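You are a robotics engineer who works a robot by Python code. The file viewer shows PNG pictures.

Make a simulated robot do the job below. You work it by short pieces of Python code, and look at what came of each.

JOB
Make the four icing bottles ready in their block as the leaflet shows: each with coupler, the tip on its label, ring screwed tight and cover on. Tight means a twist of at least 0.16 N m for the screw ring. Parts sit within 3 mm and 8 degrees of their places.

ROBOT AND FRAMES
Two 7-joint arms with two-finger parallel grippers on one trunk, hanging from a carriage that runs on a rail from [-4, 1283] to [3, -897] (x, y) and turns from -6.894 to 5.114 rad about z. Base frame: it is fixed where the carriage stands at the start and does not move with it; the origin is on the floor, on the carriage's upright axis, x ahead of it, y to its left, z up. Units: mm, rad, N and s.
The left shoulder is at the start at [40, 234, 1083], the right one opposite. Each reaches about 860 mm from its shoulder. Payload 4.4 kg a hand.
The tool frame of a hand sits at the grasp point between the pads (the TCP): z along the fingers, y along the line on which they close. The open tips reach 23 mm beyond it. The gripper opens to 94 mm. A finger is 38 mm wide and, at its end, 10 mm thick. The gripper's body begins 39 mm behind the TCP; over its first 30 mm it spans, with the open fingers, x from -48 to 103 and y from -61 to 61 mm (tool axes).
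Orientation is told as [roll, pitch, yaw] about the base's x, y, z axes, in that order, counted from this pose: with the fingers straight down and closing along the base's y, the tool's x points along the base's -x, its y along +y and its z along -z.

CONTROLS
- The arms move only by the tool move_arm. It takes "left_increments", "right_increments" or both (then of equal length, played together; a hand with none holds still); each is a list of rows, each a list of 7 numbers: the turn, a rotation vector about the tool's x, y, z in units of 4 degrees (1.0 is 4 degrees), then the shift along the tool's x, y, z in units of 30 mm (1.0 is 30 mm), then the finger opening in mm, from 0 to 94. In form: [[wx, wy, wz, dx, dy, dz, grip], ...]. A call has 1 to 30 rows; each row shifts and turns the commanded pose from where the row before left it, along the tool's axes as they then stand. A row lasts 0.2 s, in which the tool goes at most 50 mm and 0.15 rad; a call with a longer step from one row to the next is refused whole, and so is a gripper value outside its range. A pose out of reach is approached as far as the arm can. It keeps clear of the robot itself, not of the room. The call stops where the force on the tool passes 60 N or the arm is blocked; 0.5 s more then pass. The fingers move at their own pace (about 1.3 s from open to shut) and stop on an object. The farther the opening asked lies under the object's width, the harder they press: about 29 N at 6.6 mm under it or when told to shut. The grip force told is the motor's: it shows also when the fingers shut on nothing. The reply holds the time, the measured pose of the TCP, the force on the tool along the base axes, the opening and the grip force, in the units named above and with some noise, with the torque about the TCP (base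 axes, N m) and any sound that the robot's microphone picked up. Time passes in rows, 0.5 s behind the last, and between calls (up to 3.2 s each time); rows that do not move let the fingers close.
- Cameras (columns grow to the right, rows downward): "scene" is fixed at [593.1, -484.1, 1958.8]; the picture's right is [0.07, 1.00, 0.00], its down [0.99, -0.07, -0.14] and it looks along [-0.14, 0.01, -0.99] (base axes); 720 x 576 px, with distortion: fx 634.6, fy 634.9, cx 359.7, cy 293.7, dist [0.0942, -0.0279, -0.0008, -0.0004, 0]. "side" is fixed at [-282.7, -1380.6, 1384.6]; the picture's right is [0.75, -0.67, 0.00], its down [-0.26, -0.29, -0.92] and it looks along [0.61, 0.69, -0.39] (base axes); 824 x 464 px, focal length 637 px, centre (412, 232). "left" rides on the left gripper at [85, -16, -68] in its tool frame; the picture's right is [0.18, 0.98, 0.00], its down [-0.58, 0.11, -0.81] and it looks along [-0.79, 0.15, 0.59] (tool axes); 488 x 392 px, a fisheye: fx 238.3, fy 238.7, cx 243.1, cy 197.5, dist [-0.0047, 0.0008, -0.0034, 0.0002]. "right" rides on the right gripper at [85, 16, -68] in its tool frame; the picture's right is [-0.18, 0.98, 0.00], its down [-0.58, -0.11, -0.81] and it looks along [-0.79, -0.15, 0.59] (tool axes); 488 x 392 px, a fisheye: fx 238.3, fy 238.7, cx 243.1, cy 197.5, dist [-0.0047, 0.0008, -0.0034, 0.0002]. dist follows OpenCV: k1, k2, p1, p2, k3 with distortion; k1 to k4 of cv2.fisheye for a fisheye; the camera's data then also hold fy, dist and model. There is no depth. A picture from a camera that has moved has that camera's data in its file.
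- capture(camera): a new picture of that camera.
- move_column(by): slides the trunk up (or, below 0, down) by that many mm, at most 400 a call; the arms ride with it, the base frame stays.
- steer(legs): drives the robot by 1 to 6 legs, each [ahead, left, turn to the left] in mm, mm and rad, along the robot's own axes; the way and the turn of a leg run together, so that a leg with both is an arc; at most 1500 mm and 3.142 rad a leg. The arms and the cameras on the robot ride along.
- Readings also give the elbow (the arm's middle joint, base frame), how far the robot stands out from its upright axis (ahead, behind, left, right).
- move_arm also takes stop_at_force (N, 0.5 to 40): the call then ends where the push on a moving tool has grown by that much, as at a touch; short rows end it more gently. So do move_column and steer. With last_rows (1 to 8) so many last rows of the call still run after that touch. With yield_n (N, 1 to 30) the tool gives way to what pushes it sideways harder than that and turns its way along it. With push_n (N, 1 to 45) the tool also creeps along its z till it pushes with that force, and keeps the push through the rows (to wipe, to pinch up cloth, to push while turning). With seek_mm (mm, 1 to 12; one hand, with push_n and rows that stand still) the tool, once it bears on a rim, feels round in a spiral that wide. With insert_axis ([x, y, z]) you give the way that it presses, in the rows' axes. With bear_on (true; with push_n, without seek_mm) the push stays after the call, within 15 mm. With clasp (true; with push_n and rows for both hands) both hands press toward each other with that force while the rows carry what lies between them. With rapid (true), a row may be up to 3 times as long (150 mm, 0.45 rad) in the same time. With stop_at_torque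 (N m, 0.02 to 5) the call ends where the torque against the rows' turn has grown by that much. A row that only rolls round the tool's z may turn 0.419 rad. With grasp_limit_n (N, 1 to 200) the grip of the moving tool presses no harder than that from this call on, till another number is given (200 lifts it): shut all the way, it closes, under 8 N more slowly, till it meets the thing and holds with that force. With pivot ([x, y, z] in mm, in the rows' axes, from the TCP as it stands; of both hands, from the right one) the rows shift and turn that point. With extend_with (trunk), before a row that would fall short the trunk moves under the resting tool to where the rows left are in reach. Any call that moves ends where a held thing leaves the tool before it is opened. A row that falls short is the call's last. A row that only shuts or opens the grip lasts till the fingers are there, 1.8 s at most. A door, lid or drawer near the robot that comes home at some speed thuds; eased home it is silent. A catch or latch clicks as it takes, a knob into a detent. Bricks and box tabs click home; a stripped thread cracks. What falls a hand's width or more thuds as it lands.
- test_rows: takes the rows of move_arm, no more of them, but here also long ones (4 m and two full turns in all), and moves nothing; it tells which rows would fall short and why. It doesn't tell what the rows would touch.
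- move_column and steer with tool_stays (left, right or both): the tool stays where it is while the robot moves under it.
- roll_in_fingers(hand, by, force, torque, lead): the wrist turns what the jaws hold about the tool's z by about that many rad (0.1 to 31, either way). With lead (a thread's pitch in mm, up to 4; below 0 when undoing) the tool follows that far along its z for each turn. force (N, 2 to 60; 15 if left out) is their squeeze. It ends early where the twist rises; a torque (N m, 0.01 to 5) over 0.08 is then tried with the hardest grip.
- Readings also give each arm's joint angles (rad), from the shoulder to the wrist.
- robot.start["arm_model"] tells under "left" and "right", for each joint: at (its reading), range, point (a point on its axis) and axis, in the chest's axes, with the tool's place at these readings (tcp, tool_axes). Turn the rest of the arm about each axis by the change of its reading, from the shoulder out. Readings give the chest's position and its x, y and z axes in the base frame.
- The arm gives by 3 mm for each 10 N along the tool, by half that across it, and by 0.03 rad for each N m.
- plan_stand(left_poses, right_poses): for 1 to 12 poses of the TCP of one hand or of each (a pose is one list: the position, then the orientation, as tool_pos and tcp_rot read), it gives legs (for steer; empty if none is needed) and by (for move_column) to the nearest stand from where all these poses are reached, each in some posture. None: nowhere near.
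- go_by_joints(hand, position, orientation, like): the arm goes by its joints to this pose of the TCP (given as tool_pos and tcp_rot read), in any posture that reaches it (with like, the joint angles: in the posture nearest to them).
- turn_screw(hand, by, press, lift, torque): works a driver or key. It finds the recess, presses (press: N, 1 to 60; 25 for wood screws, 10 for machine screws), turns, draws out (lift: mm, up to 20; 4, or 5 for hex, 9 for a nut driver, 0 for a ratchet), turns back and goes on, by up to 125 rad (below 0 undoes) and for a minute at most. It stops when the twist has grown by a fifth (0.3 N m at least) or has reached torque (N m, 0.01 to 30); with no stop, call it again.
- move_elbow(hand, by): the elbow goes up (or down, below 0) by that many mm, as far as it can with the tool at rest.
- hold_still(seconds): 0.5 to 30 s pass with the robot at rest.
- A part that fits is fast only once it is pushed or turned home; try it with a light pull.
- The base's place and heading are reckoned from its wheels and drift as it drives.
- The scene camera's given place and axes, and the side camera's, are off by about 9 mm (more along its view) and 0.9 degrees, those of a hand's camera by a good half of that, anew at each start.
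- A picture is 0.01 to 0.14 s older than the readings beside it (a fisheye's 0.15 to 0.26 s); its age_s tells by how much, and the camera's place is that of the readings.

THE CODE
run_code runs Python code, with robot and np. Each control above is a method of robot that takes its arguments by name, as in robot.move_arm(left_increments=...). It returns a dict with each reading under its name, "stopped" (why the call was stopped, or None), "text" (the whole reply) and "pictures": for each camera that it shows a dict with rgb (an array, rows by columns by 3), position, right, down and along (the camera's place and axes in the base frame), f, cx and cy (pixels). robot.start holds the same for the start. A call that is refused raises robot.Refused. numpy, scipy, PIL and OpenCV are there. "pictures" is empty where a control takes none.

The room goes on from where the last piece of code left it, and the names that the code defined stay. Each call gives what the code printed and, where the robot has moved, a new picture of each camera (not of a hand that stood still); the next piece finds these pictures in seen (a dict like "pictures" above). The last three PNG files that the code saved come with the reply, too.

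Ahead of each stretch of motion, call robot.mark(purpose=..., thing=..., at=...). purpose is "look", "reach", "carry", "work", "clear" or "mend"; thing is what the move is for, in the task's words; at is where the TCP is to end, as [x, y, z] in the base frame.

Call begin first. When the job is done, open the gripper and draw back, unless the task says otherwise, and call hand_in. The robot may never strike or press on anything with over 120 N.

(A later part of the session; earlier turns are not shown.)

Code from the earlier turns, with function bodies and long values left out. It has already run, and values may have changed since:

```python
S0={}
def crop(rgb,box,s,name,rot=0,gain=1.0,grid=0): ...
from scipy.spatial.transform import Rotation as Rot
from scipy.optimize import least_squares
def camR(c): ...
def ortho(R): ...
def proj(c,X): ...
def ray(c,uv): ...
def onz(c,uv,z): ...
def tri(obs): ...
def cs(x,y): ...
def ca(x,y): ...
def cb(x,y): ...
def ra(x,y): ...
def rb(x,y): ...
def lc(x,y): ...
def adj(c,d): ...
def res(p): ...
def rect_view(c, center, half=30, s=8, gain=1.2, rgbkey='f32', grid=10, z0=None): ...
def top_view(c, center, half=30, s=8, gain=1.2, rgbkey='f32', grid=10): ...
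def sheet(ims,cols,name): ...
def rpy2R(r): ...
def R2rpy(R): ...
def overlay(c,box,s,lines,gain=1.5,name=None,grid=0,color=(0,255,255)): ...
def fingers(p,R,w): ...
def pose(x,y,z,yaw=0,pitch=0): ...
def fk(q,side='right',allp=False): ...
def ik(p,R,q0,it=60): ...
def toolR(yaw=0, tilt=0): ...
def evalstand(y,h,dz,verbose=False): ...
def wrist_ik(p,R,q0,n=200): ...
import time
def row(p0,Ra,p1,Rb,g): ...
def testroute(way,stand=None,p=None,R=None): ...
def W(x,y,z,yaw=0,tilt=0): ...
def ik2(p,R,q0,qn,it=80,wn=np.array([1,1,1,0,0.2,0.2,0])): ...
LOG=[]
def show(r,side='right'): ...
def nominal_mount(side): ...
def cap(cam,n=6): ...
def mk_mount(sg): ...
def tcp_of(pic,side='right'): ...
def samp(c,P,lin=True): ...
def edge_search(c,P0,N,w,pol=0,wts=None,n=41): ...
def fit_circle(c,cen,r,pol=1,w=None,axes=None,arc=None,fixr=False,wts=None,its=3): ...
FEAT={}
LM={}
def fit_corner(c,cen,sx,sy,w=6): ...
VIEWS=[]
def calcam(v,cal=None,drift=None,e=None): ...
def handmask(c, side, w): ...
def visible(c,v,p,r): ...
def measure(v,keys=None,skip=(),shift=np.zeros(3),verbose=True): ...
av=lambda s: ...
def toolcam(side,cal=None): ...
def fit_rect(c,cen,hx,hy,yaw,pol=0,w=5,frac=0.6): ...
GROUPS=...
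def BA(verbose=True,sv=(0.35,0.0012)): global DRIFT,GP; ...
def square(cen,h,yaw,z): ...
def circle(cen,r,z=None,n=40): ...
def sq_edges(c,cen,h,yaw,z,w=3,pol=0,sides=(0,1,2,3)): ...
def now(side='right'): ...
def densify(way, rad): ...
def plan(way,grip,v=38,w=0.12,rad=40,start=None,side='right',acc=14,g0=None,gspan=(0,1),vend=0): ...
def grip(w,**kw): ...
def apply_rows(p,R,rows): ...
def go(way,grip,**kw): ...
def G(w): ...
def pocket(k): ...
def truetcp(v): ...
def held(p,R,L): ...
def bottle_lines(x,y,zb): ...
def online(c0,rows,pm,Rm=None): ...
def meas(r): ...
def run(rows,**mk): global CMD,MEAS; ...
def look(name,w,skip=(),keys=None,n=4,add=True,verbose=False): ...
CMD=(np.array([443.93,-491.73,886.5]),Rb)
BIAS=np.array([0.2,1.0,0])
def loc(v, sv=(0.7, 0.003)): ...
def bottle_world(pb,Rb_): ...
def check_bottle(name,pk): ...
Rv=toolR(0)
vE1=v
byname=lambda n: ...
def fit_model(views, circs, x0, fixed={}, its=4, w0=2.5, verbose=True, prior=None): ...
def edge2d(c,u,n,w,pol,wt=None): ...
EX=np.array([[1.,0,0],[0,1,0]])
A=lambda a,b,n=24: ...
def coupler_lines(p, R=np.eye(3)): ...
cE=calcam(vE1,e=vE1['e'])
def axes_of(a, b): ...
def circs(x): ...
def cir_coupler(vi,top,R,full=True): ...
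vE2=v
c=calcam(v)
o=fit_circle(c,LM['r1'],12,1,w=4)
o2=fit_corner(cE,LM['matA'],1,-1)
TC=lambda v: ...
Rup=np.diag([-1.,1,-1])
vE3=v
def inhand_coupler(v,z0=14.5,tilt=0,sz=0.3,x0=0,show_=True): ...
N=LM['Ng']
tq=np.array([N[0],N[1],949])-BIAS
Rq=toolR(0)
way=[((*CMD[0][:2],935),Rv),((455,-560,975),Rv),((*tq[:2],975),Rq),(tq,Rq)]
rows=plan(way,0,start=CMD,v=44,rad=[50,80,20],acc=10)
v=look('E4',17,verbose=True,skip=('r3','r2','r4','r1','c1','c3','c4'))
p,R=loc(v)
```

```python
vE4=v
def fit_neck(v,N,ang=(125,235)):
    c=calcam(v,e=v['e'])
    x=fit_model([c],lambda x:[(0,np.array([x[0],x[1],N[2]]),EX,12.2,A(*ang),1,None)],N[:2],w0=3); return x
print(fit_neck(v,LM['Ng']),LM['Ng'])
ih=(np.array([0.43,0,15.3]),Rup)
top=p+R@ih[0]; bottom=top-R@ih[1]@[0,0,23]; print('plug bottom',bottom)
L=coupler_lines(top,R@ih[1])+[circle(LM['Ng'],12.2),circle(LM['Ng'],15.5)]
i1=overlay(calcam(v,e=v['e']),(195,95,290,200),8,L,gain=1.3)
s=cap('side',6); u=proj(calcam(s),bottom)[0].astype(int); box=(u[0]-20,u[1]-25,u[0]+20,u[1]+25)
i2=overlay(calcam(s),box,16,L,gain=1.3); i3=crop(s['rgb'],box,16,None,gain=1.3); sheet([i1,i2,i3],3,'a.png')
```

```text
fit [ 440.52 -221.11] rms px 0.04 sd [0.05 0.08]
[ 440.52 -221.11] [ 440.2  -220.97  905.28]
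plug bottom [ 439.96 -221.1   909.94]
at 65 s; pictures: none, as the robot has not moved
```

View /workdir/runs/start0/a.png

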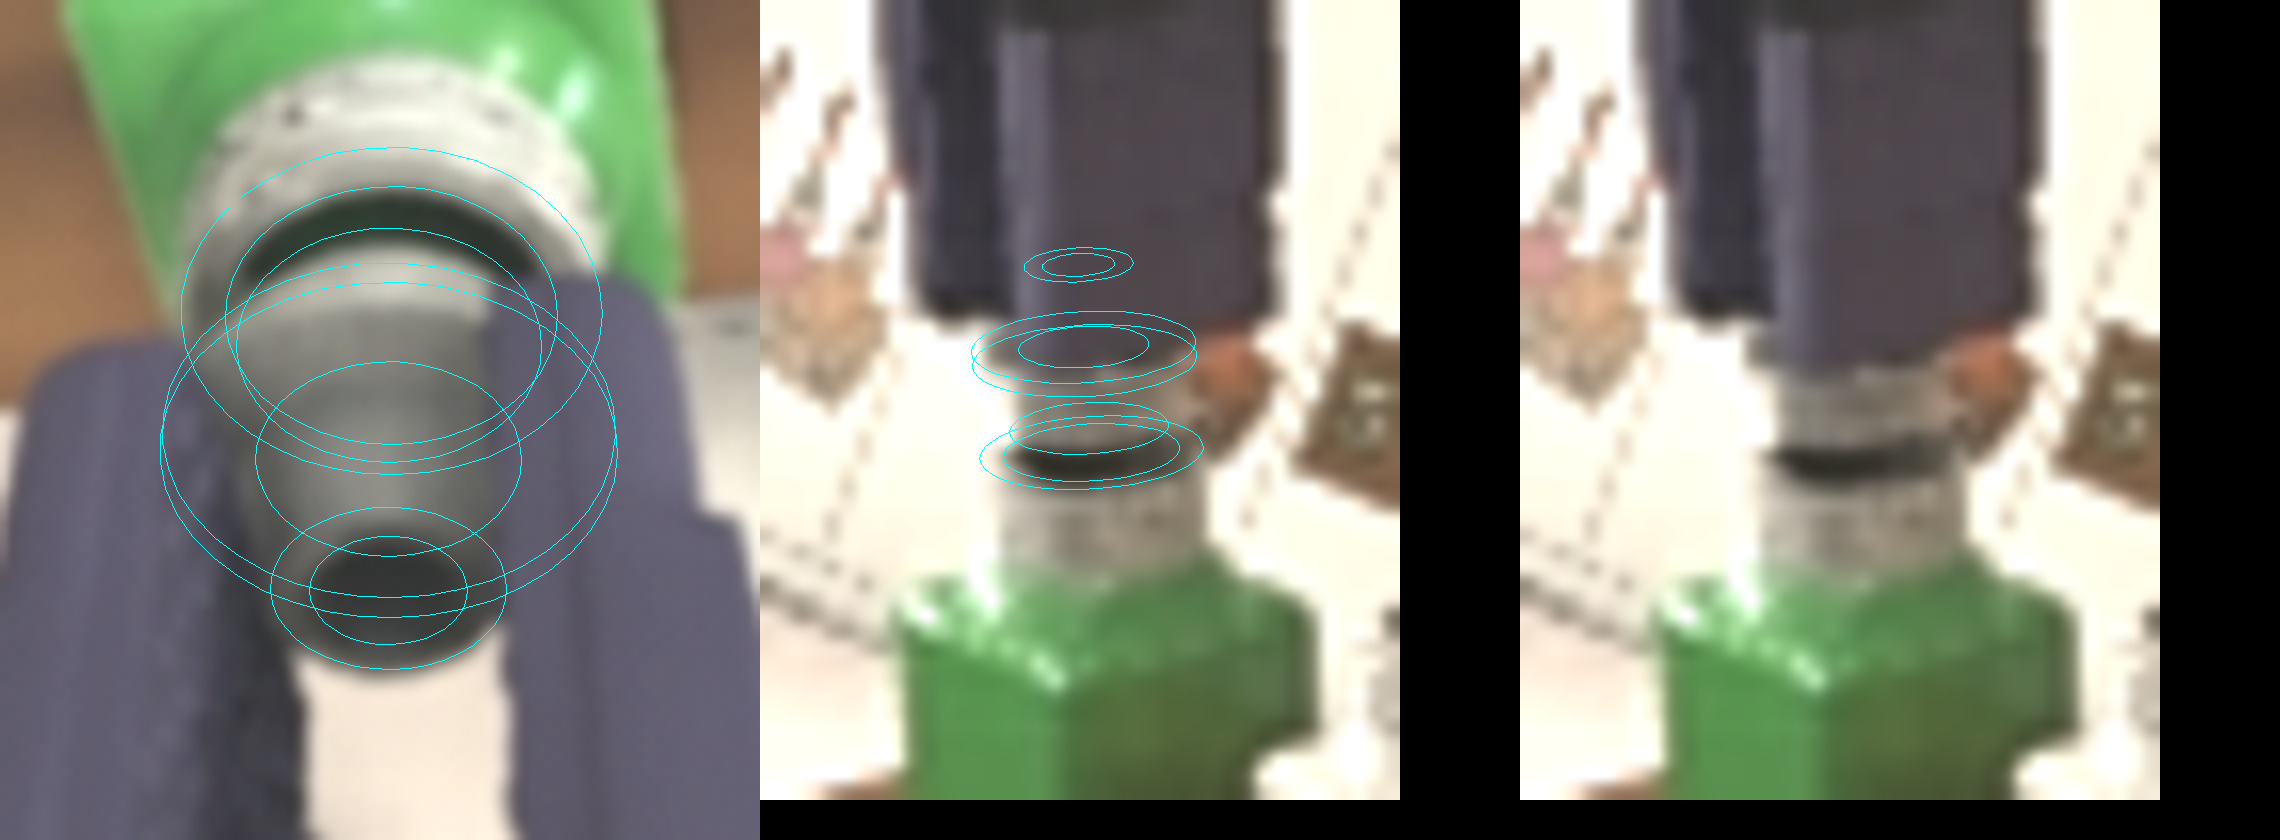

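```python
r=go([(CMD[0]+[0.3,0.1,-20],Rq)],0,v=5,acc=5,stop_at_force=5)
v=look('E5',17,verbose=False,skip=('r3','r2','r4','r1','c1','c3','c4'))
p,R=loc(v)
top=p+R@ih[0]; print('coupler top',top,'seated would be',LM['Ng'][2]+13)
def sidecheck(pt,L=[],name='a.png',h=20,s=14):
    s_=cap('side',6); u=proj(calcam(s_),pt)[0].astype(int); box=(u[0]-h,u[1]-h-5,u[0]+h,u[1]+h+5)
    return overlay(calcam(s_),box,s,L,gain=1.2)
L=coupler_lines(top,R@ih[1])+[circle(LM['Ng'],15.5)]
sheet([crop(v['rgb'],(195,95,290,200),7,None,gain=1.3),sidecheck(LM['Ng'],[circle(LM['Ng'],15.5)])],2,'a.png')
```

```text
5 rows t 66.7 F [-0.3, 1.4, 0.4] T [0.02, -0.03, 0.0] w 17.2 ff 13.5 q [1.136, 0.307, -1.452, 1.653, 1.159, -1.581, 1.765] elb [478.0, -546.1, 1106.0]
   tcp [ 440.72 -220.69  933.33] [4.2, 1.0, 0.5] cmd [ 440.24 -221.89  933.29] [0.0, 0.0, 0.0] ["right joints allow a turn about the tool's z of: [1.571, -4.887]", "stopped in row 5 (right hand): the force on the tool changed by as much as was asked; the commanded pose now lies on the row's line, as far along as the tool got"]
   loc ['Lg', 'Lw', 'Lp', 'Lo', 'matB', 'Nw', 'Np'] e [ 0.17 -0.3   0.38] [-1.29  0.34 -0.42] tcp [ 440.86 -221.11  933.69] [2.94 1.38 0.11]
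coupler top [ 440.41 -221.07  918.4 ] seated would be 918.2832593173387
at 67 s; pictures: scene, right, side, a.png
```

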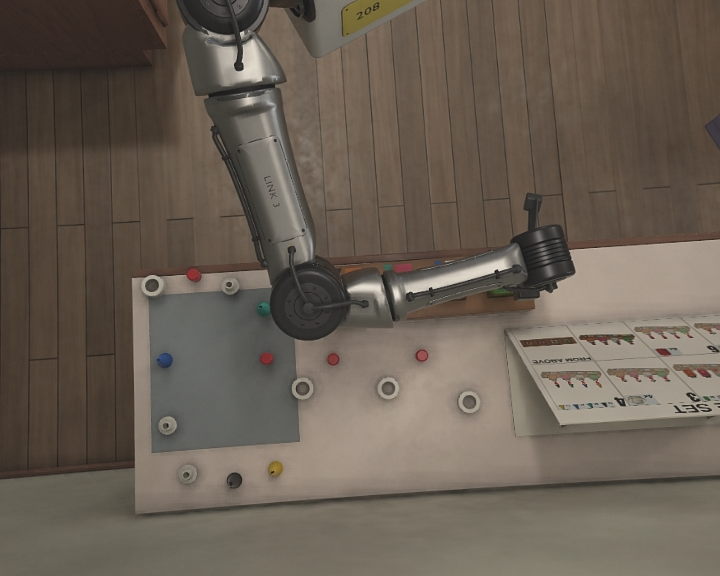

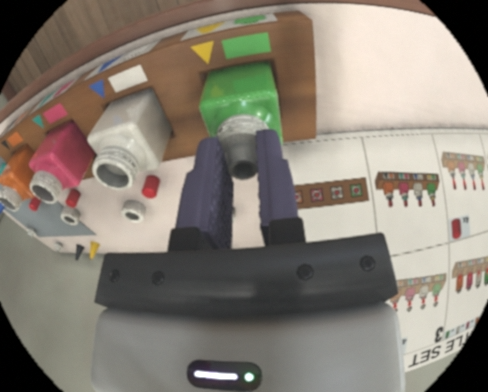

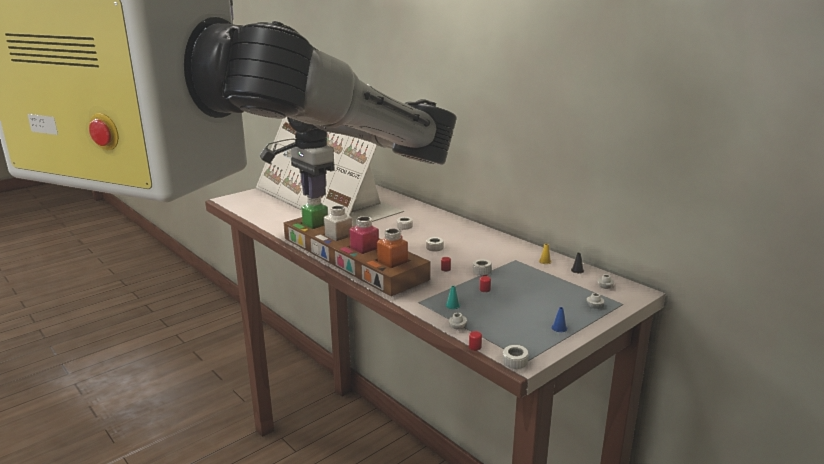

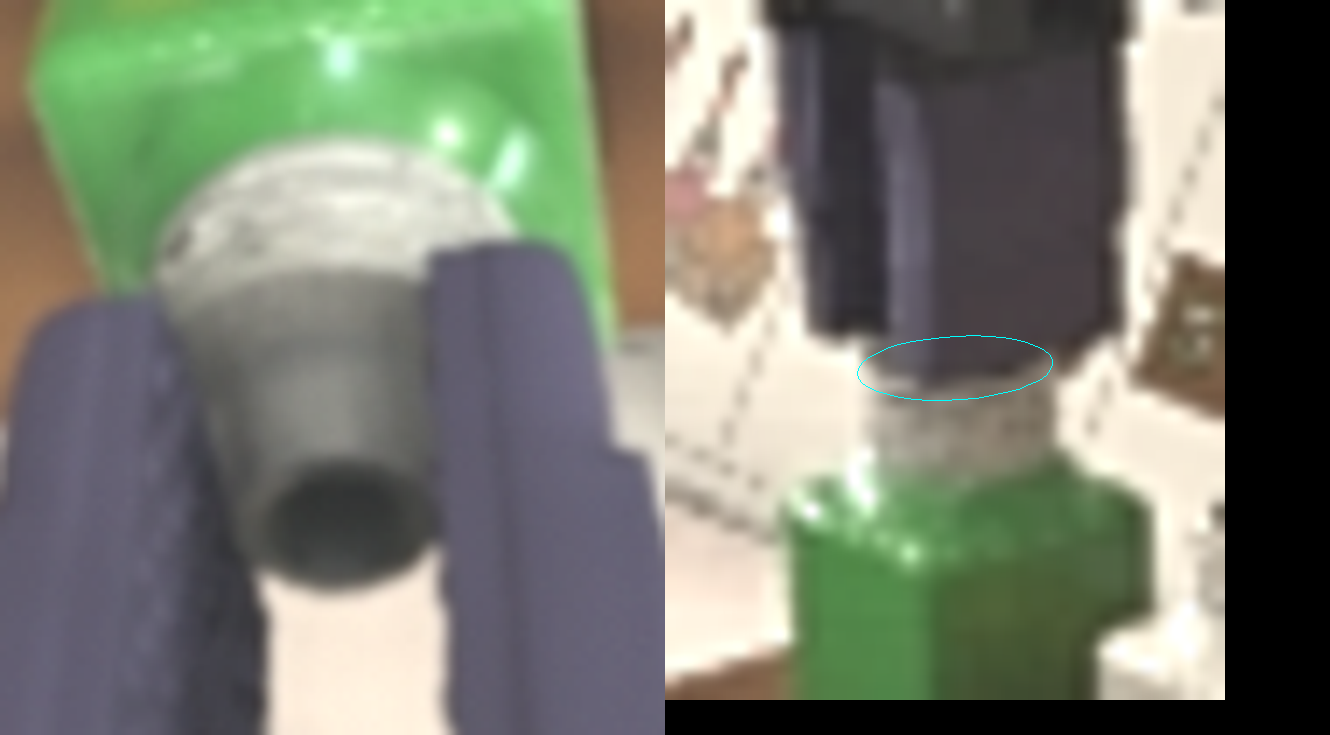

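```python
robot.mark(purpose='work',thing='press the coupler home in the green bottle',at=[440,-221,932])
r=run([[0,0,0,0,0,2/30,0],[0,0,0,0,0,1.5/30,0],G(0)])
v=look('E6',17,verbose=False,skip=('r3','r2','r4','r1','c1','c3','c4'),add=False)
p,R=loc(v); print(np.abs(v['f32']-byname('E5')['f32'])[130:185,225:255].mean())
sheet([crop(x['rgb'],(195,95,290,200),7,None,gain=1.3,grid=10) for x in (byname('E5'),v)],2,'a.png')
```

```text
3 rows t 67.4 F [-1.6, -1.8, 10.3] T [-0.13, 0.05, 0.02] w 17.2 ff 13.3 q [1.134, 0.305, -1.452, 1.651, 1.159, -1.581, 1.765] elb [478.0, -546.1, 1106.0]
   tcp [ 440.92 -220.46  933.32] [3.9, 2.8, 0.5] cmd [ 440.24 -221.89  929.79] [0.0, 0.0, 0.0] ["right joints allow a turn about the tool's z of: [1.571, -4.887]"]
   loc ['Lg', 'Lw', 'Lp', 'matB', 'Nw', 'Np'] e [ 0.35 -0.38  0.31] [-1.58 -0.15 -0.84] tcp [ 441.27 -221.02  933.67] [ 2.36  2.61 -0.31]
2.7976768
at 67 s; pictures: scene, side, a.png
```

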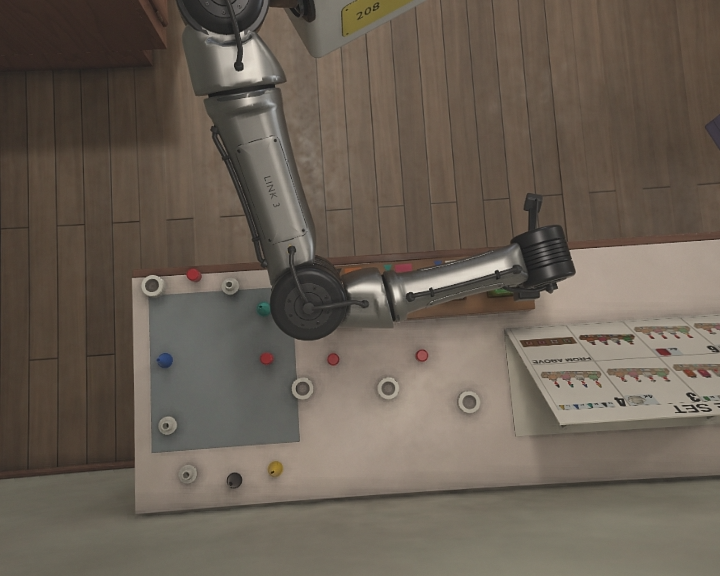

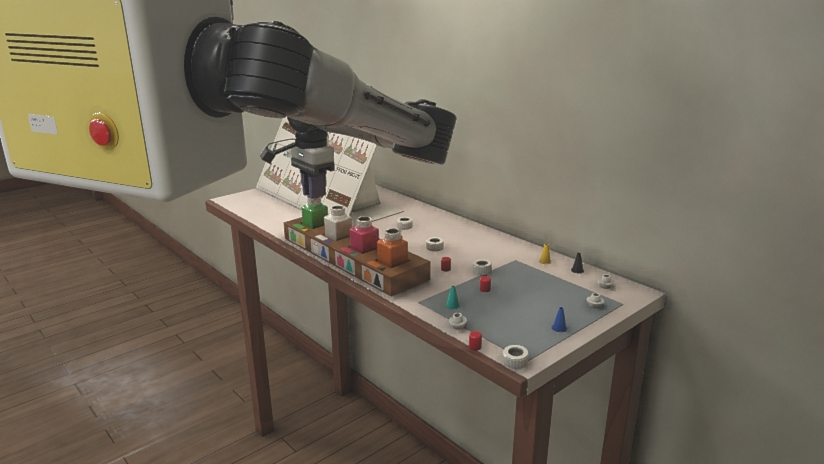

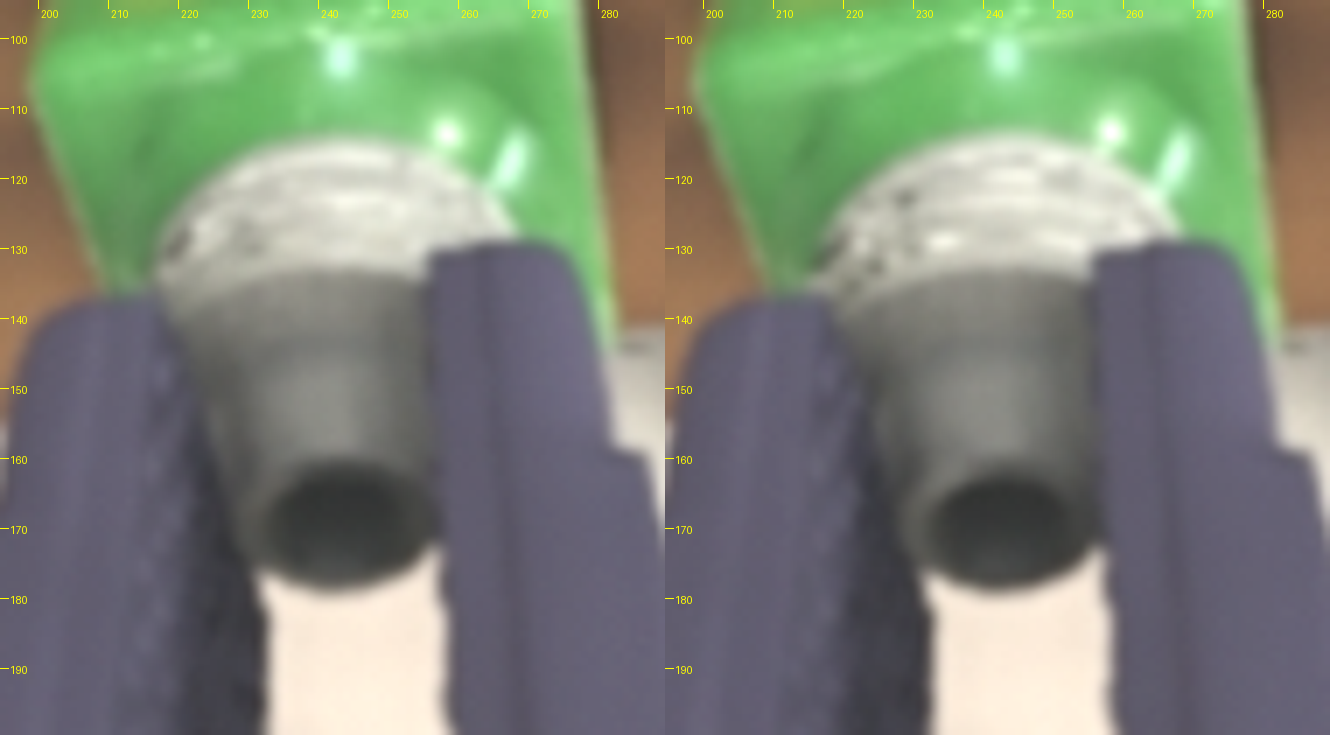

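```python
def sil_points(c,base,R,prof,arcs,seg):
    # silhouette samples of a body of revolution: returns 3D points and outward 3D directions
    a=R[:,2]; cam=np.array(c['position'])-base; h=cam@a; rad=cam-h*a; D=np.linalg.norm(rad); e1=rad/D; e2=np.cross(a,e1)
    P=[];N=[];T=[]
    for (r0,z0),(r1,z1),n in seg:
        k=(r1-r0)/(z1-z0); cphi=np.clip((r0+k*(h-z0))/D,-0.98,0.98); ph=np.arccos(cphi)
        for s in (1,-1):
            d=np.cos(ph)*e1+s*np.sin(ph)*e2
            for t in np.linspace(0,1,n):
                P.append(base+a*(z0+t*(z1-z0))+d*(r0+t*(r1-r0))); N.append(d); T.append(a+d*k)
    for r,z,a0,a1,n in arcs:
        for ph in np.radians(np.linspace(a0,a1,n)):
            d=np.cos(ph)*e1+np.sin(ph)*e2; P.append(base+a*z+d*r); N.append(d); T.append(np.cross(a,d))
    return np.array(P),np.array(N),np.array(T)
def fit_sil(items,x0,prior=None,its=4,w0=4,verbose=True,sig=0.3):
    # items(x) -> list of (view,(P,N,T),pol,wt)
    x=np.array(x0,float)
    for it in range(its):
        M=[]
        for c,(P,N,T),pol,wt in items(x):
            u=proj(c,P); tg=proj(c,P+T*0.1)-u; n=np.stack([tg[:,1],-tg[:,0]],1); n/=np.linalg.norm(n,axis=1,keepdims=True)
            n*=np.sign(np.sum(n*(proj(c,P+N*0.1)-u),1))[:,None]
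            d,ok=edge2d(c,u,n,w0 if it<2 else 2.0,pol,wt)
            H,W_=c['rgb'].shape[:2]; ok&=(u[:,0]>2)&(u[:,1]>2)&(u[:,0]<W_-3)&(u[:,1]<H-3)
            if c.get('mask') is not None: ok&=c['mask'][np.clip(u[:,1].astype(int),0,H-1),np.clip(u[:,0].astype(int),0,W_-1)]==0
            M.append((u+n*d[:,None],n,ok))
        def f(x):
            out=[np.sum((proj(c,P)-m)*n,1)[ok]/sig for (c,(P,N,T),pol,wt),(m,n,ok) in zip(items(x),M)]
            if prior is not None: out.append(np.atleast_1d(prior(x)))
            return np.concatenate(out)
        if sum(m[2].sum() for m in M)<6: return None
        s=least_squares(f,x,loss='cauchy'); x=s.x
    fit_sil.q=(float(np.sqrt(np.median(s.fun**2)))*sig,float(np.mean(np.concatenate([m[2] for m in M]))))
    if verbose: print('fit',x,'med px, used',np.round(fit_sil.q,2),'sd',np.sqrt(np.diag(np.linalg.pinv(s.jac.T@s.jac))))
    return x
COL={'teal':(1.5,-0.7,-0.5),'blue':(1,0.6,-1.3),'yellow':(-0.5,-0.3,1.2),'black':(0.33,0.33,0.33),'red':(-0.8,0.7,0.5)}
TIP=[11.7,3.6,41,13.2]
def tip_sil(c,base,R,T=None,zlo=8):
    r0,r1,h,rf=TIP if T is None else T; rr=lambda z:r0+(r1-r0)*z/h
    return sil_points(c,base,R,None,[(rf,0.3,-65,65,14),(r1,h,140,220,5)],[((rr(zlo),zlo),(rr(h-4),h-4),12)])
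COV=[10.5,24.5]
def cov_sil(c,base,R,C=None):
    r,h=COV if C is None else C
    return sil_points(c,base,R,None,[(r,0.2,-60,60,10),(r-0.4,h-0.5,120,240,10)],[((r,3),(r,h-4),7)])
I3=np.eye(3)
cv=[calcam(x,e=x['e']) for x in (vE1,vE2,vE3,byname('A4'))]+[calcam(S0['side']),calcam(S0['scene'])]
x=fit_sil(lambda x:[(c,tip_sil(c,x[:3],I3,x[3:]),1,COL['teal']) for c in cv[:5]],[*LM['teal'][:2],799.8,*TIP]); xt=x
x=fit_sil(lambda x:[(c,cov_sil(c,x[:3],I3,x[3:]),1,COL['red']) for c in cv[:3]+cv[4:5]],[*LM['v1'][:2],798,*COV]); xc=x
x=fit_sil(lambda x:[(c,cov_sil(c,x[:3],I3,x[3:]),1,COL['red']) for c in cv[:5]+[calcam(byname(n),e=byname(n)['e']) for n in('A1','A2')]],[*LM['v3'][:2],798,*COV])
print(LM['teal'],LM['v1'],LM['v3'])
def tip_lines(b,R=I3,T=None):
    r0,r1,h,rf=TIP if T is None else T
    return held(b,R,[circle((0,0,0),rf),circle((0,0,1.2),r0),circle((0,0,h),r1),circle((0,0,h/2),(r0+r1)/2)])
def cov_lines(b,R=I3): return held(b,R,[circle((0,0,0),COV[0]),circle((0,0,COV[1]),COV[0])])
sheet([overlay(cv[1],(345,80,435,180),7,tip_lines(xt[:3],I3,xt[3:]),gain=1.3),overlay(cv[1],(55,0,145,80),7,cov_lines(xc[:3]),gain=1.2)],2,'a.png')
```

```text
fit [ 456.67 -648.79  800.83   11.46    3.87   38.92   13.23] med px, used [0.18 0.98] sd [0.07 0.06 0.23 0.09 0.08 0.28 0.14]
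fit [ 388.65 -769.99  798.49   10.49   23.82] med px, used [0.18 0.93] sd [0.04 0.08 0.19 0.04 0.2 ]
fit [ 557.11 -527.06  798.48   10.13   24.51] med px, used [0.11 0.89] sd [0.06 0.06 0.09 0.04 0.13]
[ 456.89 -649.27  840.57] [ 388.04 -770.28  823.37] [ 556.61 -527.24  823.35]
at 67 s; pictures: a.png
```

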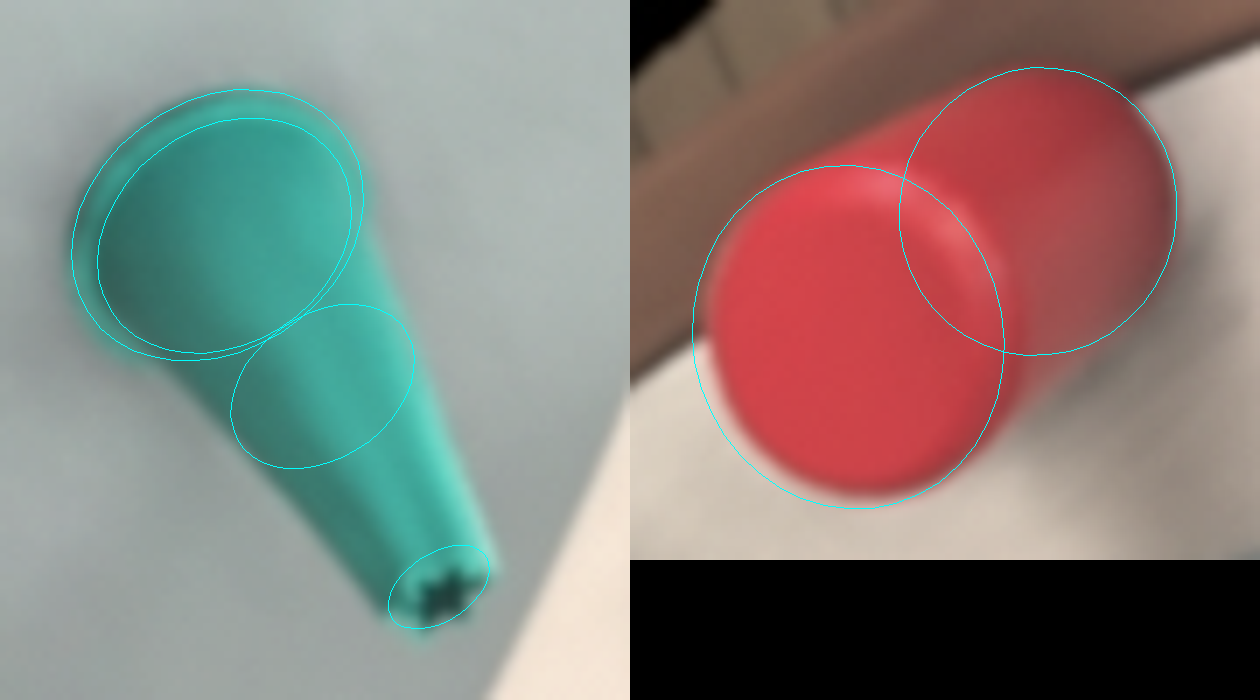

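```python
TIP=[11.5,3.7,40,13.2]; COV=[10.3,24.2]
for k,zb in (('teal',800.4),('blue',800.4),('yellow',798.4),('black',798.4)): LM['T'+k]=np.array([*LM[k][:2],zb+18]); FEAT['T'+k]=('tip',k)
for k,zb in (('1',798.4),('2',800.4),('3',798.4),('4',798.4)): LM['V'+k]=np.array([*LM['v'+k][:2],zb+12]); FEAT['V'+k]=('cov',)
GROUPS+= [['Tteal','Tblue'],['Tyellow','Tblack'],['V1','V3','V4']]
_measure0=measure
def measure(v,keys=None,skip=(),verbose=True):
    ks=[k for k in (keys or FEAT) if k in FEAT and k not in skip]
    base=[k for k in ks if FEAT[k][0] not in('tip','cov')]
    if base: _measure0(v,keys=base,verbose=verbose)
    else: v['obs']={}
    c=calcam(v,e=v.get('e'))
    for k in ks:
        f=FEAT[k]
        if f[0] not in('tip','cov'): continue
        p=LM[k]; hh=18 if f[0]=='tip' else 12
        if not (visible(c,v,p-[0,0,hh],12) and visible(c,v,p+[0,0,hh],6)): continue
        if v['cam']=='right' and np.linalg.norm(p-c['position'])>430: continue
        it=(lambda x:[(c,tip_sil(c,np.array([x[0],x[1],p[2]-hh]),I3),1,COL[f[1]])]) if f[0]=='tip' else (lambda x:[(c,cov_sil(c,np.array([x[0],x[1],p[2]-hh]),I3),1,COL['red'])])
        x=fit_sil(it,p[:2],verbose=False,w0=3.5)
        if x is None: continue
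        good=fit_sil.q[0]<0.45 and fit_sil.q[1]>0.75
        if verbose: print('   ',k,x-p[:2],np.round(fit_sil.q,2),'' if good else 'REJ')
        if good: v['obs'][k]=proj(c,[x[0],x[1],p[2]])[0]
NEW=[k for k in FEAT if FEAT[k][0] in('tip','cov')]
for vv in VIEWS:
    if vv['name'] in('S0scene','S0side','S0right','S1right','A1','A2','A4','A5','B1','E1','E2','E3','D1','D2','C1'):
        old=vv['obs']; measure(vv,keys=NEW,verbose=False); print(vv['name'],{k:tuple(np.round(u-proj(calcam(vv,e=vv.get('e')),LM[k])[0],1).tolist()) for k,u in vv['obs'].items()}); vv['obs'].update(old)
t=time.time(); BA(sv=(0.8,0.002),verbose=False); print(time.time()-t)
for k in LM: print(k,LM[k],end='; ')
for vv in VIEWS:
    if vv['cam']=='right' and vv['obs']:
        d={k:np.linalg.norm(u-proj(calcam(vv,e=vv.get('e')),LM[k])[0]) for k,u in vv['obs'].items()}
        print(vv['name'],vv['e'][:3],vv['e'][3:]*1000,{k:round(float(x),1) for k,x in d.items() if x>0.5})
```

```text
S0scene {'Tteal': (-1.4, -0.3), 'Tblue': (0.2, -0.0), 'Tyellow': (-0.7, 1.5), 'Tblack': (-1.6, -0.5), 'V1': (-0.1, 0.2), 'V2': (-0.4, -0.1), 'V3': (0.1, 0.2), 'V4': (0.7, -0.2)}
S0side {'Tteal': (-0.2, -0.0), 'Tblue': (0.2, 0.2), 'Tyellow': (0.1, -0.0), 'Tblack': (0.8, 0.1), 'V1': (0.2, -0.2), 'V2': (0.2, -0.1), 'V3': (0.2, -0.3), 'V4': (-0.1, -0.5)}
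S0right {}
S1right {}
A1 {'Tteal': (-0.1, -0.1), 'Tyellow': (0.2, 0.5), 'Tblack': (-0.0, 0.9), 'V2': (-0.3, 0.4), 'V3': (0.2, 0.3)}
A2 {'Tblue': (-0.1, -0.2), 'V2': (-0.0, 0.2), 'V3': (0.8, 0.4)}
A4 {'Tteal': (0.1, 0.0), 'V2': (-0.4, 0.3), 'V4': (0.5, 0.4)}
A5 {'Tteal': (-0.0, 0.1), 'Tblue': (-0.3, 0.0), 'V4': (0.5, 0.7)}
B1 {'Tyellow': (0.3, 0.6), 'Tblack': (-0.1, 1.2)}
C1 {'V2': (-0.3, 0.8), 'V3': (0.1, 1.0)}
D1 {'V2': (-0.2, 0.6)}
D2 {'V2': (-0.3, 0.7)}
E1 {'Tteal': (0.8, -0.3), 'V2': (-0.1, -0.1), 'V3': (0.0, 0.4)}
E2 {'Tteal': (0.9, -0.1), 'V1': (1.4, 0.9), 'V3': (-0.1, 0.4)}
E3 {'Tteal': (1.6, 0.3), 'V3': (0.7, 1.1)}
57.65371108055115
Lg [ 401.47 -211.91  843.68]; Lw [ 402.64 -301.85  843.66]; Lp [ 403.75 -391.61  843.74]; Lo [ 404.94 -481.39  843.8 ]; r1 [ 403.32 -842.76  818.66]; r2 [ 604.55 -584.25  818.99]; r3 [ 614.26 -432.5   817.99]; r4 [ 647.05 -291.03  817.98]; white [ 562.12 -285.21  893.4 ]; green [ 730.13 -353.    893.42]; orange [ 645.16 -501.1   893.42]; pink [ 741.1  -527.85  893.43]; c1 [ 411.06 -705.83  822.91]; c2 [ 469.83 -726.66  823.65]; c3 [ 651.75 -822.84  823.64]; c4 [ 737.02 -790.46  821.46]; matA [ 417.82 -595.54  799.53]; matB [ 698.23 -595.24  799.31]; matC [ 698.25 -855.28  799.37]; teal [ 456.95 -649.15  840.76]; blue [ 538.04 -828.16  840.77]; yellow [ 740.87 -640.96  838.83]; black [ 754.22 -711.83  838.78]; v1 [ 388.15 -770.12  823.52]; v2 [ 547.8  -645.45  826.82]; v3 [ 556.62 -527.18  823.47]; v4 [ 560.37 -368.74  823.53]; blk1 [ 393.19 -546.53  841.91]; blk2 [ 498.25 -544.5   841.8 ]; blk3 [ 490.54 -165.99  841.82]; blk4 [ 388.87 -167.37  841.81]; tabNR [ 384.25 -884.47  798.4 ]; tabFR [ 797.69 -884.05  798.32]; Ng [ 440.21 -221.03  905.29]; Nw [ 441.87 -310.67  905.32]; Np [ 443.05 -401.72  905.31]; No [ 444.42 -491.17  905.25];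 Tteal [ 456.76 -648.89  818.73]; Tblue [ 537.82 -828.14  818.65]; Tyellow [ 741.95 -641.97  816.16]; Tblack [ 755.48 -714.19  816.43]; V1 [ 388.69 -769.92  810.83]; V2 [ 547.62 -645.88  812.94]; V3 [ 557.1  -527.12  810.92]; V4 [ 560.41 -368.13  810.99]; S0right [ 0.21  0.14 -0.15] [ 0.44 -1.27  0.45] {}
S1right [-0.25  0.29 -0.15] [0.62 1.03 0.88] {}
A1 [ 0.4   0.84 -0.78] [ 1.01 -0.9   0.69] {}
A2 [-0.14  0.34  1.63] [-0.41  1.03  0.13] {}
A4 [ 0.08 -0.32  0.04] [-1.7  -0.17  1.31] {}
A5 [-0.34 -0.57 -0.24] [-0.39  1.5   1.57] {}
B1 [-0.23 -0.3   0.5 ] [-0.18 -0.13 -1.66] {}
B2 [ 0.03  0.43 -0.6 ] [ 0.09  0.21 -0.38] {}
C1 [-0.04  0.11 -0.31] [ 0.87  0.14 -0.21] {}
C2 [-0.4   0.1   2.05] [-0.51 -0.09  0.14] {}
C3 [-0.17 -0.4  -0.22] [ 0.37  0.18 -0.63] {}
C4 [-0.17 -0.38 -0.18] [ 0.33  0.17 -0.85] {}
D1 [ 0.11 -0.37  0.68] [-0.75 -0.27 -0.29] {}
D2 [ 0.21  0.76 -0.43] [ 1.13 -2.91  1.58] {}
D3 [ 1.16 -0.09  1.77] [-0.41  0.87  0.21] {}
D4 [ 0.19 -0.13 -0.51] [ 0.76 -0.27 -0.87] {}
E1 [ 0.5  -0.18  1.26] [ 0.12 -1.43 -0.5 ] {}
E2 [-0.42 -0.19 -0.81] [-1.73 -0.41  0.32] {}
E3 [-0.12  0.03 -0.45] [-0.88  0.82 -0.52] {}
E4 [-0.1   0.77 -0.3 ] [-0.18  0.45 -0.28] {}
E5 [ 0.19 -0.47  0.36] [-0.85  0.02 -0.31] {}
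at 67 s; pictures: none, as the robot has not moved
```

```python
def release(w,up=0):
    return run([row(*CMD,CMD[0]+[0,0,up],CMD[1],w),G(w)][:2 if up else 1])
robot.mark(purpose='clear',thing='coupler in the green bottle',at=[440,-221,965])
r=run([row(*CMD,CMD[0]+[0,0,3.5],CMD[1],38),G(38)])
v=look('E7',38,skip=('r3','r2','r4','r1','c1','c3','c4'),add=False); p,R=loc(v); vE7=v
Rt=toolR(0,0.132); axs=-Rt[:,2]; tp=LM['c1']+axs*15.8-BIAS
robot.mark(purpose='reach',thing='second coupler',at=[*map(float,tp)])
way=[((*CMD[0][:2],975),CMD[1]),((440,-560,955),Rt),(tp+axs*60,Rt),(tp,Rt)]
rows=plan(way,38,start=CMD,v=44,rad=[30,80,30],acc=10)
print(robot.test_rows(right_increments=rows)['text'])
r=run(rows+[G(38)])
v=look('F1',38,verbose=True,skip=('c1','r2','r3','r4'))
p,R=loc(v); print('coupler in tool',R.T@(LM['c1']-p))
Rc1=Rot.from_euler('y',-0.132).as_matrix()
sheet([overlay(calcam(v,e=v['e']),(195,110,290,200),7,coupler_lines(LM['c1'],Rc1),gain=1.3),crop(vE7['rgb'],(195,105,290,200),7,None,gain=1.2,grid=10)],2,'a.png')
```

```text
2 rows t 68.4 F [0.4, -0.8, 0.1] T [-0.02, 0.01, -0.01] w 38.4 ff 0.1 q [1.134, 0.307, -1.45, 1.653, 1.159, -1.583, 1.763] elb [478.0, -546.1, 1106.0]
   tcp [ 441.02 -220.97  933.27] [3.3, 2.8, 0.5] cmd [ 440.24 -221.89  933.29] [0.0, 0.0, 0.0] ["right joints allow a turn about the tool's z of: [1.571, -4.887]"]
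   loc ['Lg', 'Lw', 'Lp', 'matB', 'Nw', 'Np', 'V3'] e [ 0.41 -0.62  0.22] [-0.36 -0.16 -0.13] tcp [ 441.44 -221.62  933.51] [2.98 2.61 0.33]
every row is in reach
19 rows t 72.4 F [0.1, 0.0, -0.2] T [0.02, -0.01, 0.01] w 38.4 ff 0.1 q [0.7, 1.538, -1.639, 2.229, 0.689, -0.883, 1.501] elb [324.0, -939.8, 1218.2]
   tcp [ 408.59 -705.94  838.9 ] [0.0, -129.6, 4.2] cmd [ 408.78 -706.83  838.57] [0.0, -132.0, -0.0] ["right joints allow a turn about the tool's z of: [1.396, -4.538]"]
    r1 [-0.31 -1.09] 12.2 0.67 
    matA [-1.19 -0.69] 0 0.1 
    V1 [-0.89 -0.64] [0.08 1.  ] 
    V3 [-1.41 -1.12] [0.15 1.  ] 
   loc ['r1', 'matA', 'V1', 'V3'] e [0.85 0.38 0.  ] [ 1.67 -0.18 -0.03] tcp [ 409.45 -705.47  838.89] [   1.71 -129.74    4.  ]
coupler in tool [ 0.47 -0.39 16.05]
at 72 s; pictures: scene, right, side, a.png
```

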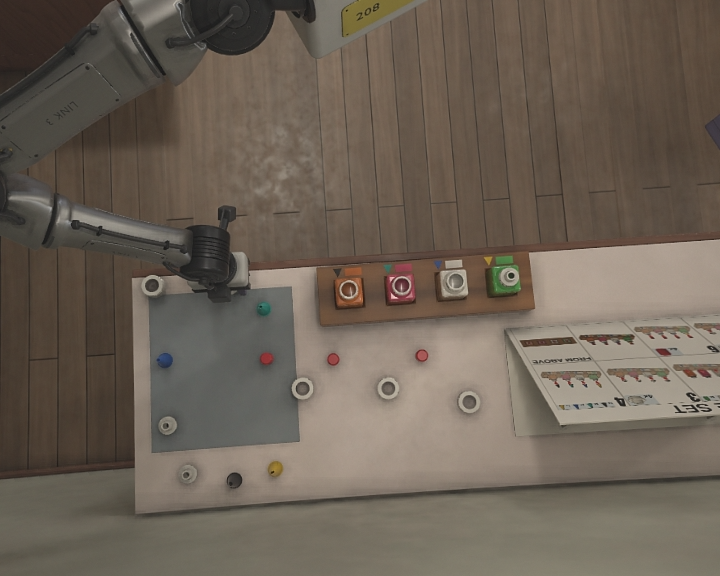

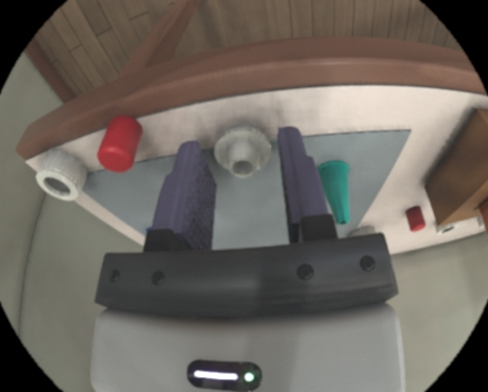

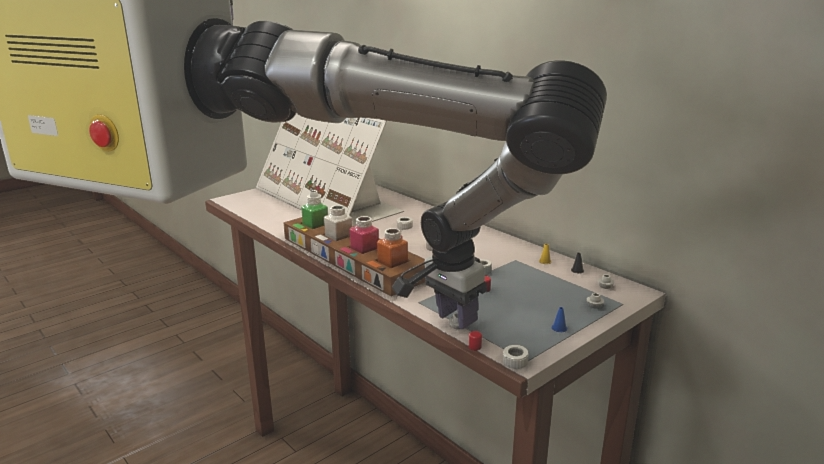

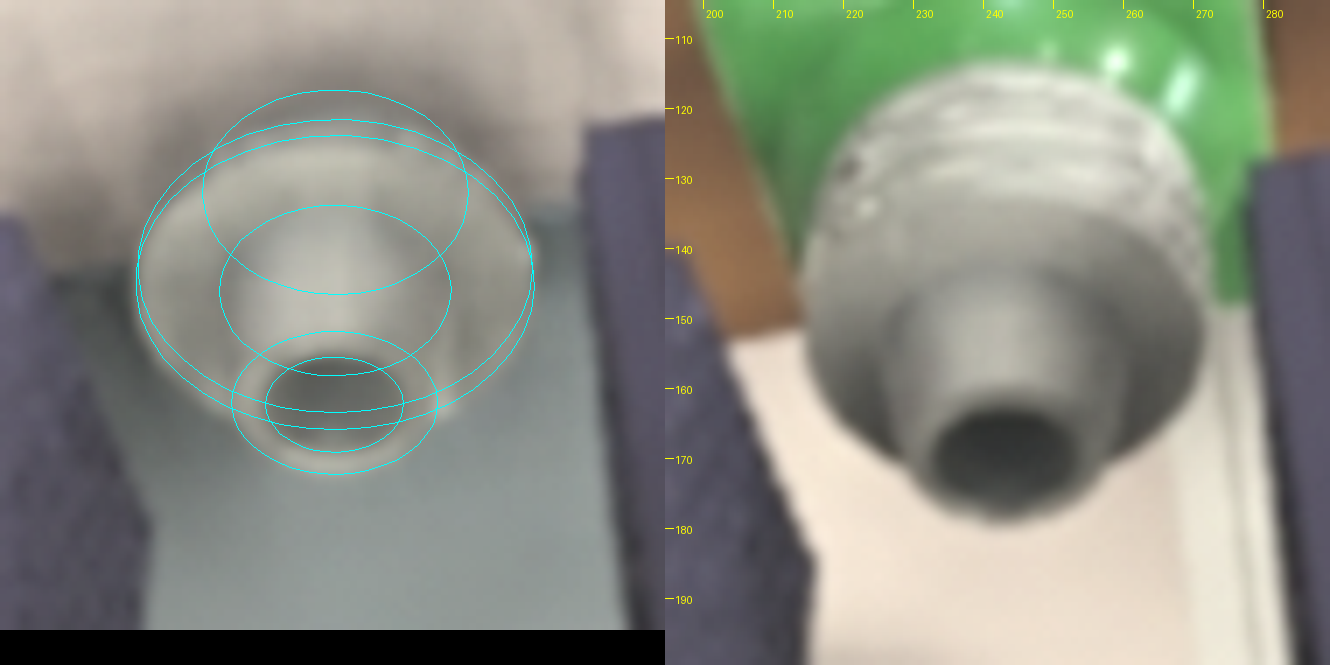

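```python
def coupler_lines(p,R=np.eye(3)):
    return held(p,R,[circle((0,0,0),5.3),circle((0,0,0),7.5),circle((0,0,-10.3),9),circle((0,0,-10.3),15.5),circle((0,0,-13),15.5),circle((0,0,-23),10)])
SK=('r3','r2','r4','r1','c1','c3','c4')
def carry(way,w=0,v=44,rad=40,acc=10,**kw):
    rows=plan(way,w,start=CMD,v=v,rad=rad,acc=acc,**kw)
    t=robot.test_rows(right_increments=rows)['text']
    assert t.startswith('every row'),t
    return run(rows+[G(w)])
r=run([G(0)],grasp_limit_n=15)
v=look('F2',17,skip=('c1','r2','r3','r4')); p,R=loc(v)
t_=R.T@(LM['c1']-p); t_[1]=0; ih=(t_,R.T@Rc1); print(ih[0]); vG=v
FEAT.pop('c1',None); FEAT.pop('Ng',None)
N=LM['Nw']; tq=np.array([N[0]+ih[0][0],N[1],950])-[0.3,0.8,0]
robot.mark(purpose='carry',thing='coupler into the neck of the white bottle',at=[*map(float,N[:2]),934])
r=carry([(CMD[0]+axs*90,CMD[1]),((440,-560,975),Rv),((*tq[:2],975),Rv),(tq,Rv)],rad=[50,80,20])
def check_coupler(name,k):
    v=look(name,17,skip=SK+(k,)); p,R=loc(v); N=LM[k].copy(); N[:2]=fit_neck(v,N)
    top=p+R@ih[0]; Rw=R@ih[1]; bottom=top-Rw@[0,0,23]; print('plug bottom',bottom,'neck',N,'LM',LM[k],'axis',Rw[:,2])
    L=coupler_lines(top,Rw)+[circle(N,12.2),circle(N,15.5)]
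    sheet([overlay(calcam(v,e=v['e']),(200,100,285,195),6,L,gain=1.3),crop(vG['rgb'],(200,100,285,195),6,None,gain=1.3,grid=10),sidecheck(bottom,L,h=18,s=13)],3,'a.png')
    return N-bottom
d=check_coupler('F3','Nw')
```

```text
1 rows t 74.1 F [0.1, 0.2, 1.0] T [0.0, -0.01, 0.0] w 16.5 ff 13.8 q [0.7, 1.538, -1.639, 2.231, 0.688, -0.883, 1.503] elb [324.0, -939.8, 1218.2]
   tcp [ 408.35 -705.79  838.88] [0.1, -130.8, 4.2] cmd [ 408.78 -706.83  838.57] [0.0, -132.0, -0.0] ["right joints allow a turn about the tool's z of: [1.396, -4.538]"]
   loc ['r1', 'matA', 'Tteal', 'V1', 'V3'] e [ 1.09  0.11 -0.61] [ 0.94  0.38 -0.27] tcp [ 409.42 -705.65  838.22] [   1.05 -130.47    3.82]
[ 0.36  0.   15.39]
17 rows t 77.8 F [-0.6, 0.1, 0.1] T [0.03, -0.01, 0.04] w 16.5 ff 13.4 q [1.127, 0.548, -1.438, 1.932, 1.183, -1.604, 1.796] elb [489.3, -635.1, 1115.6]
   tcp [ 441.57 -312.11  950.59] [1.7, 1.0, 3.0] cmd [ 441.93 -311.47  950.  ] [0.0, 0.0, 0.0] ["right joints allow a turn about the tool's z of: [1.396, -4.887]"]
   loc ['Lg', 'Lw', 'Lp', 'Lo', 'matB', 'Np', 'No', 'Tteal', 'V3'] e [ 0.2   0.66 -0.05] [ 0.66 -0.46  0.26] tcp [ 441.8  -311.38  950.57] [2.4  0.53 3.31]
fit [ 441.98 -310.92] rms px 0.05 sd [0.05 0.08]
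plug bottom [ 441.45 -311.33  912.18] neck [ 441.98 -310.92  905.32] LM [ 441.87 -310.67  905.32] axis [-0. -0.  1.]
at 78 s; pictures: scene, right, side, a.png
```

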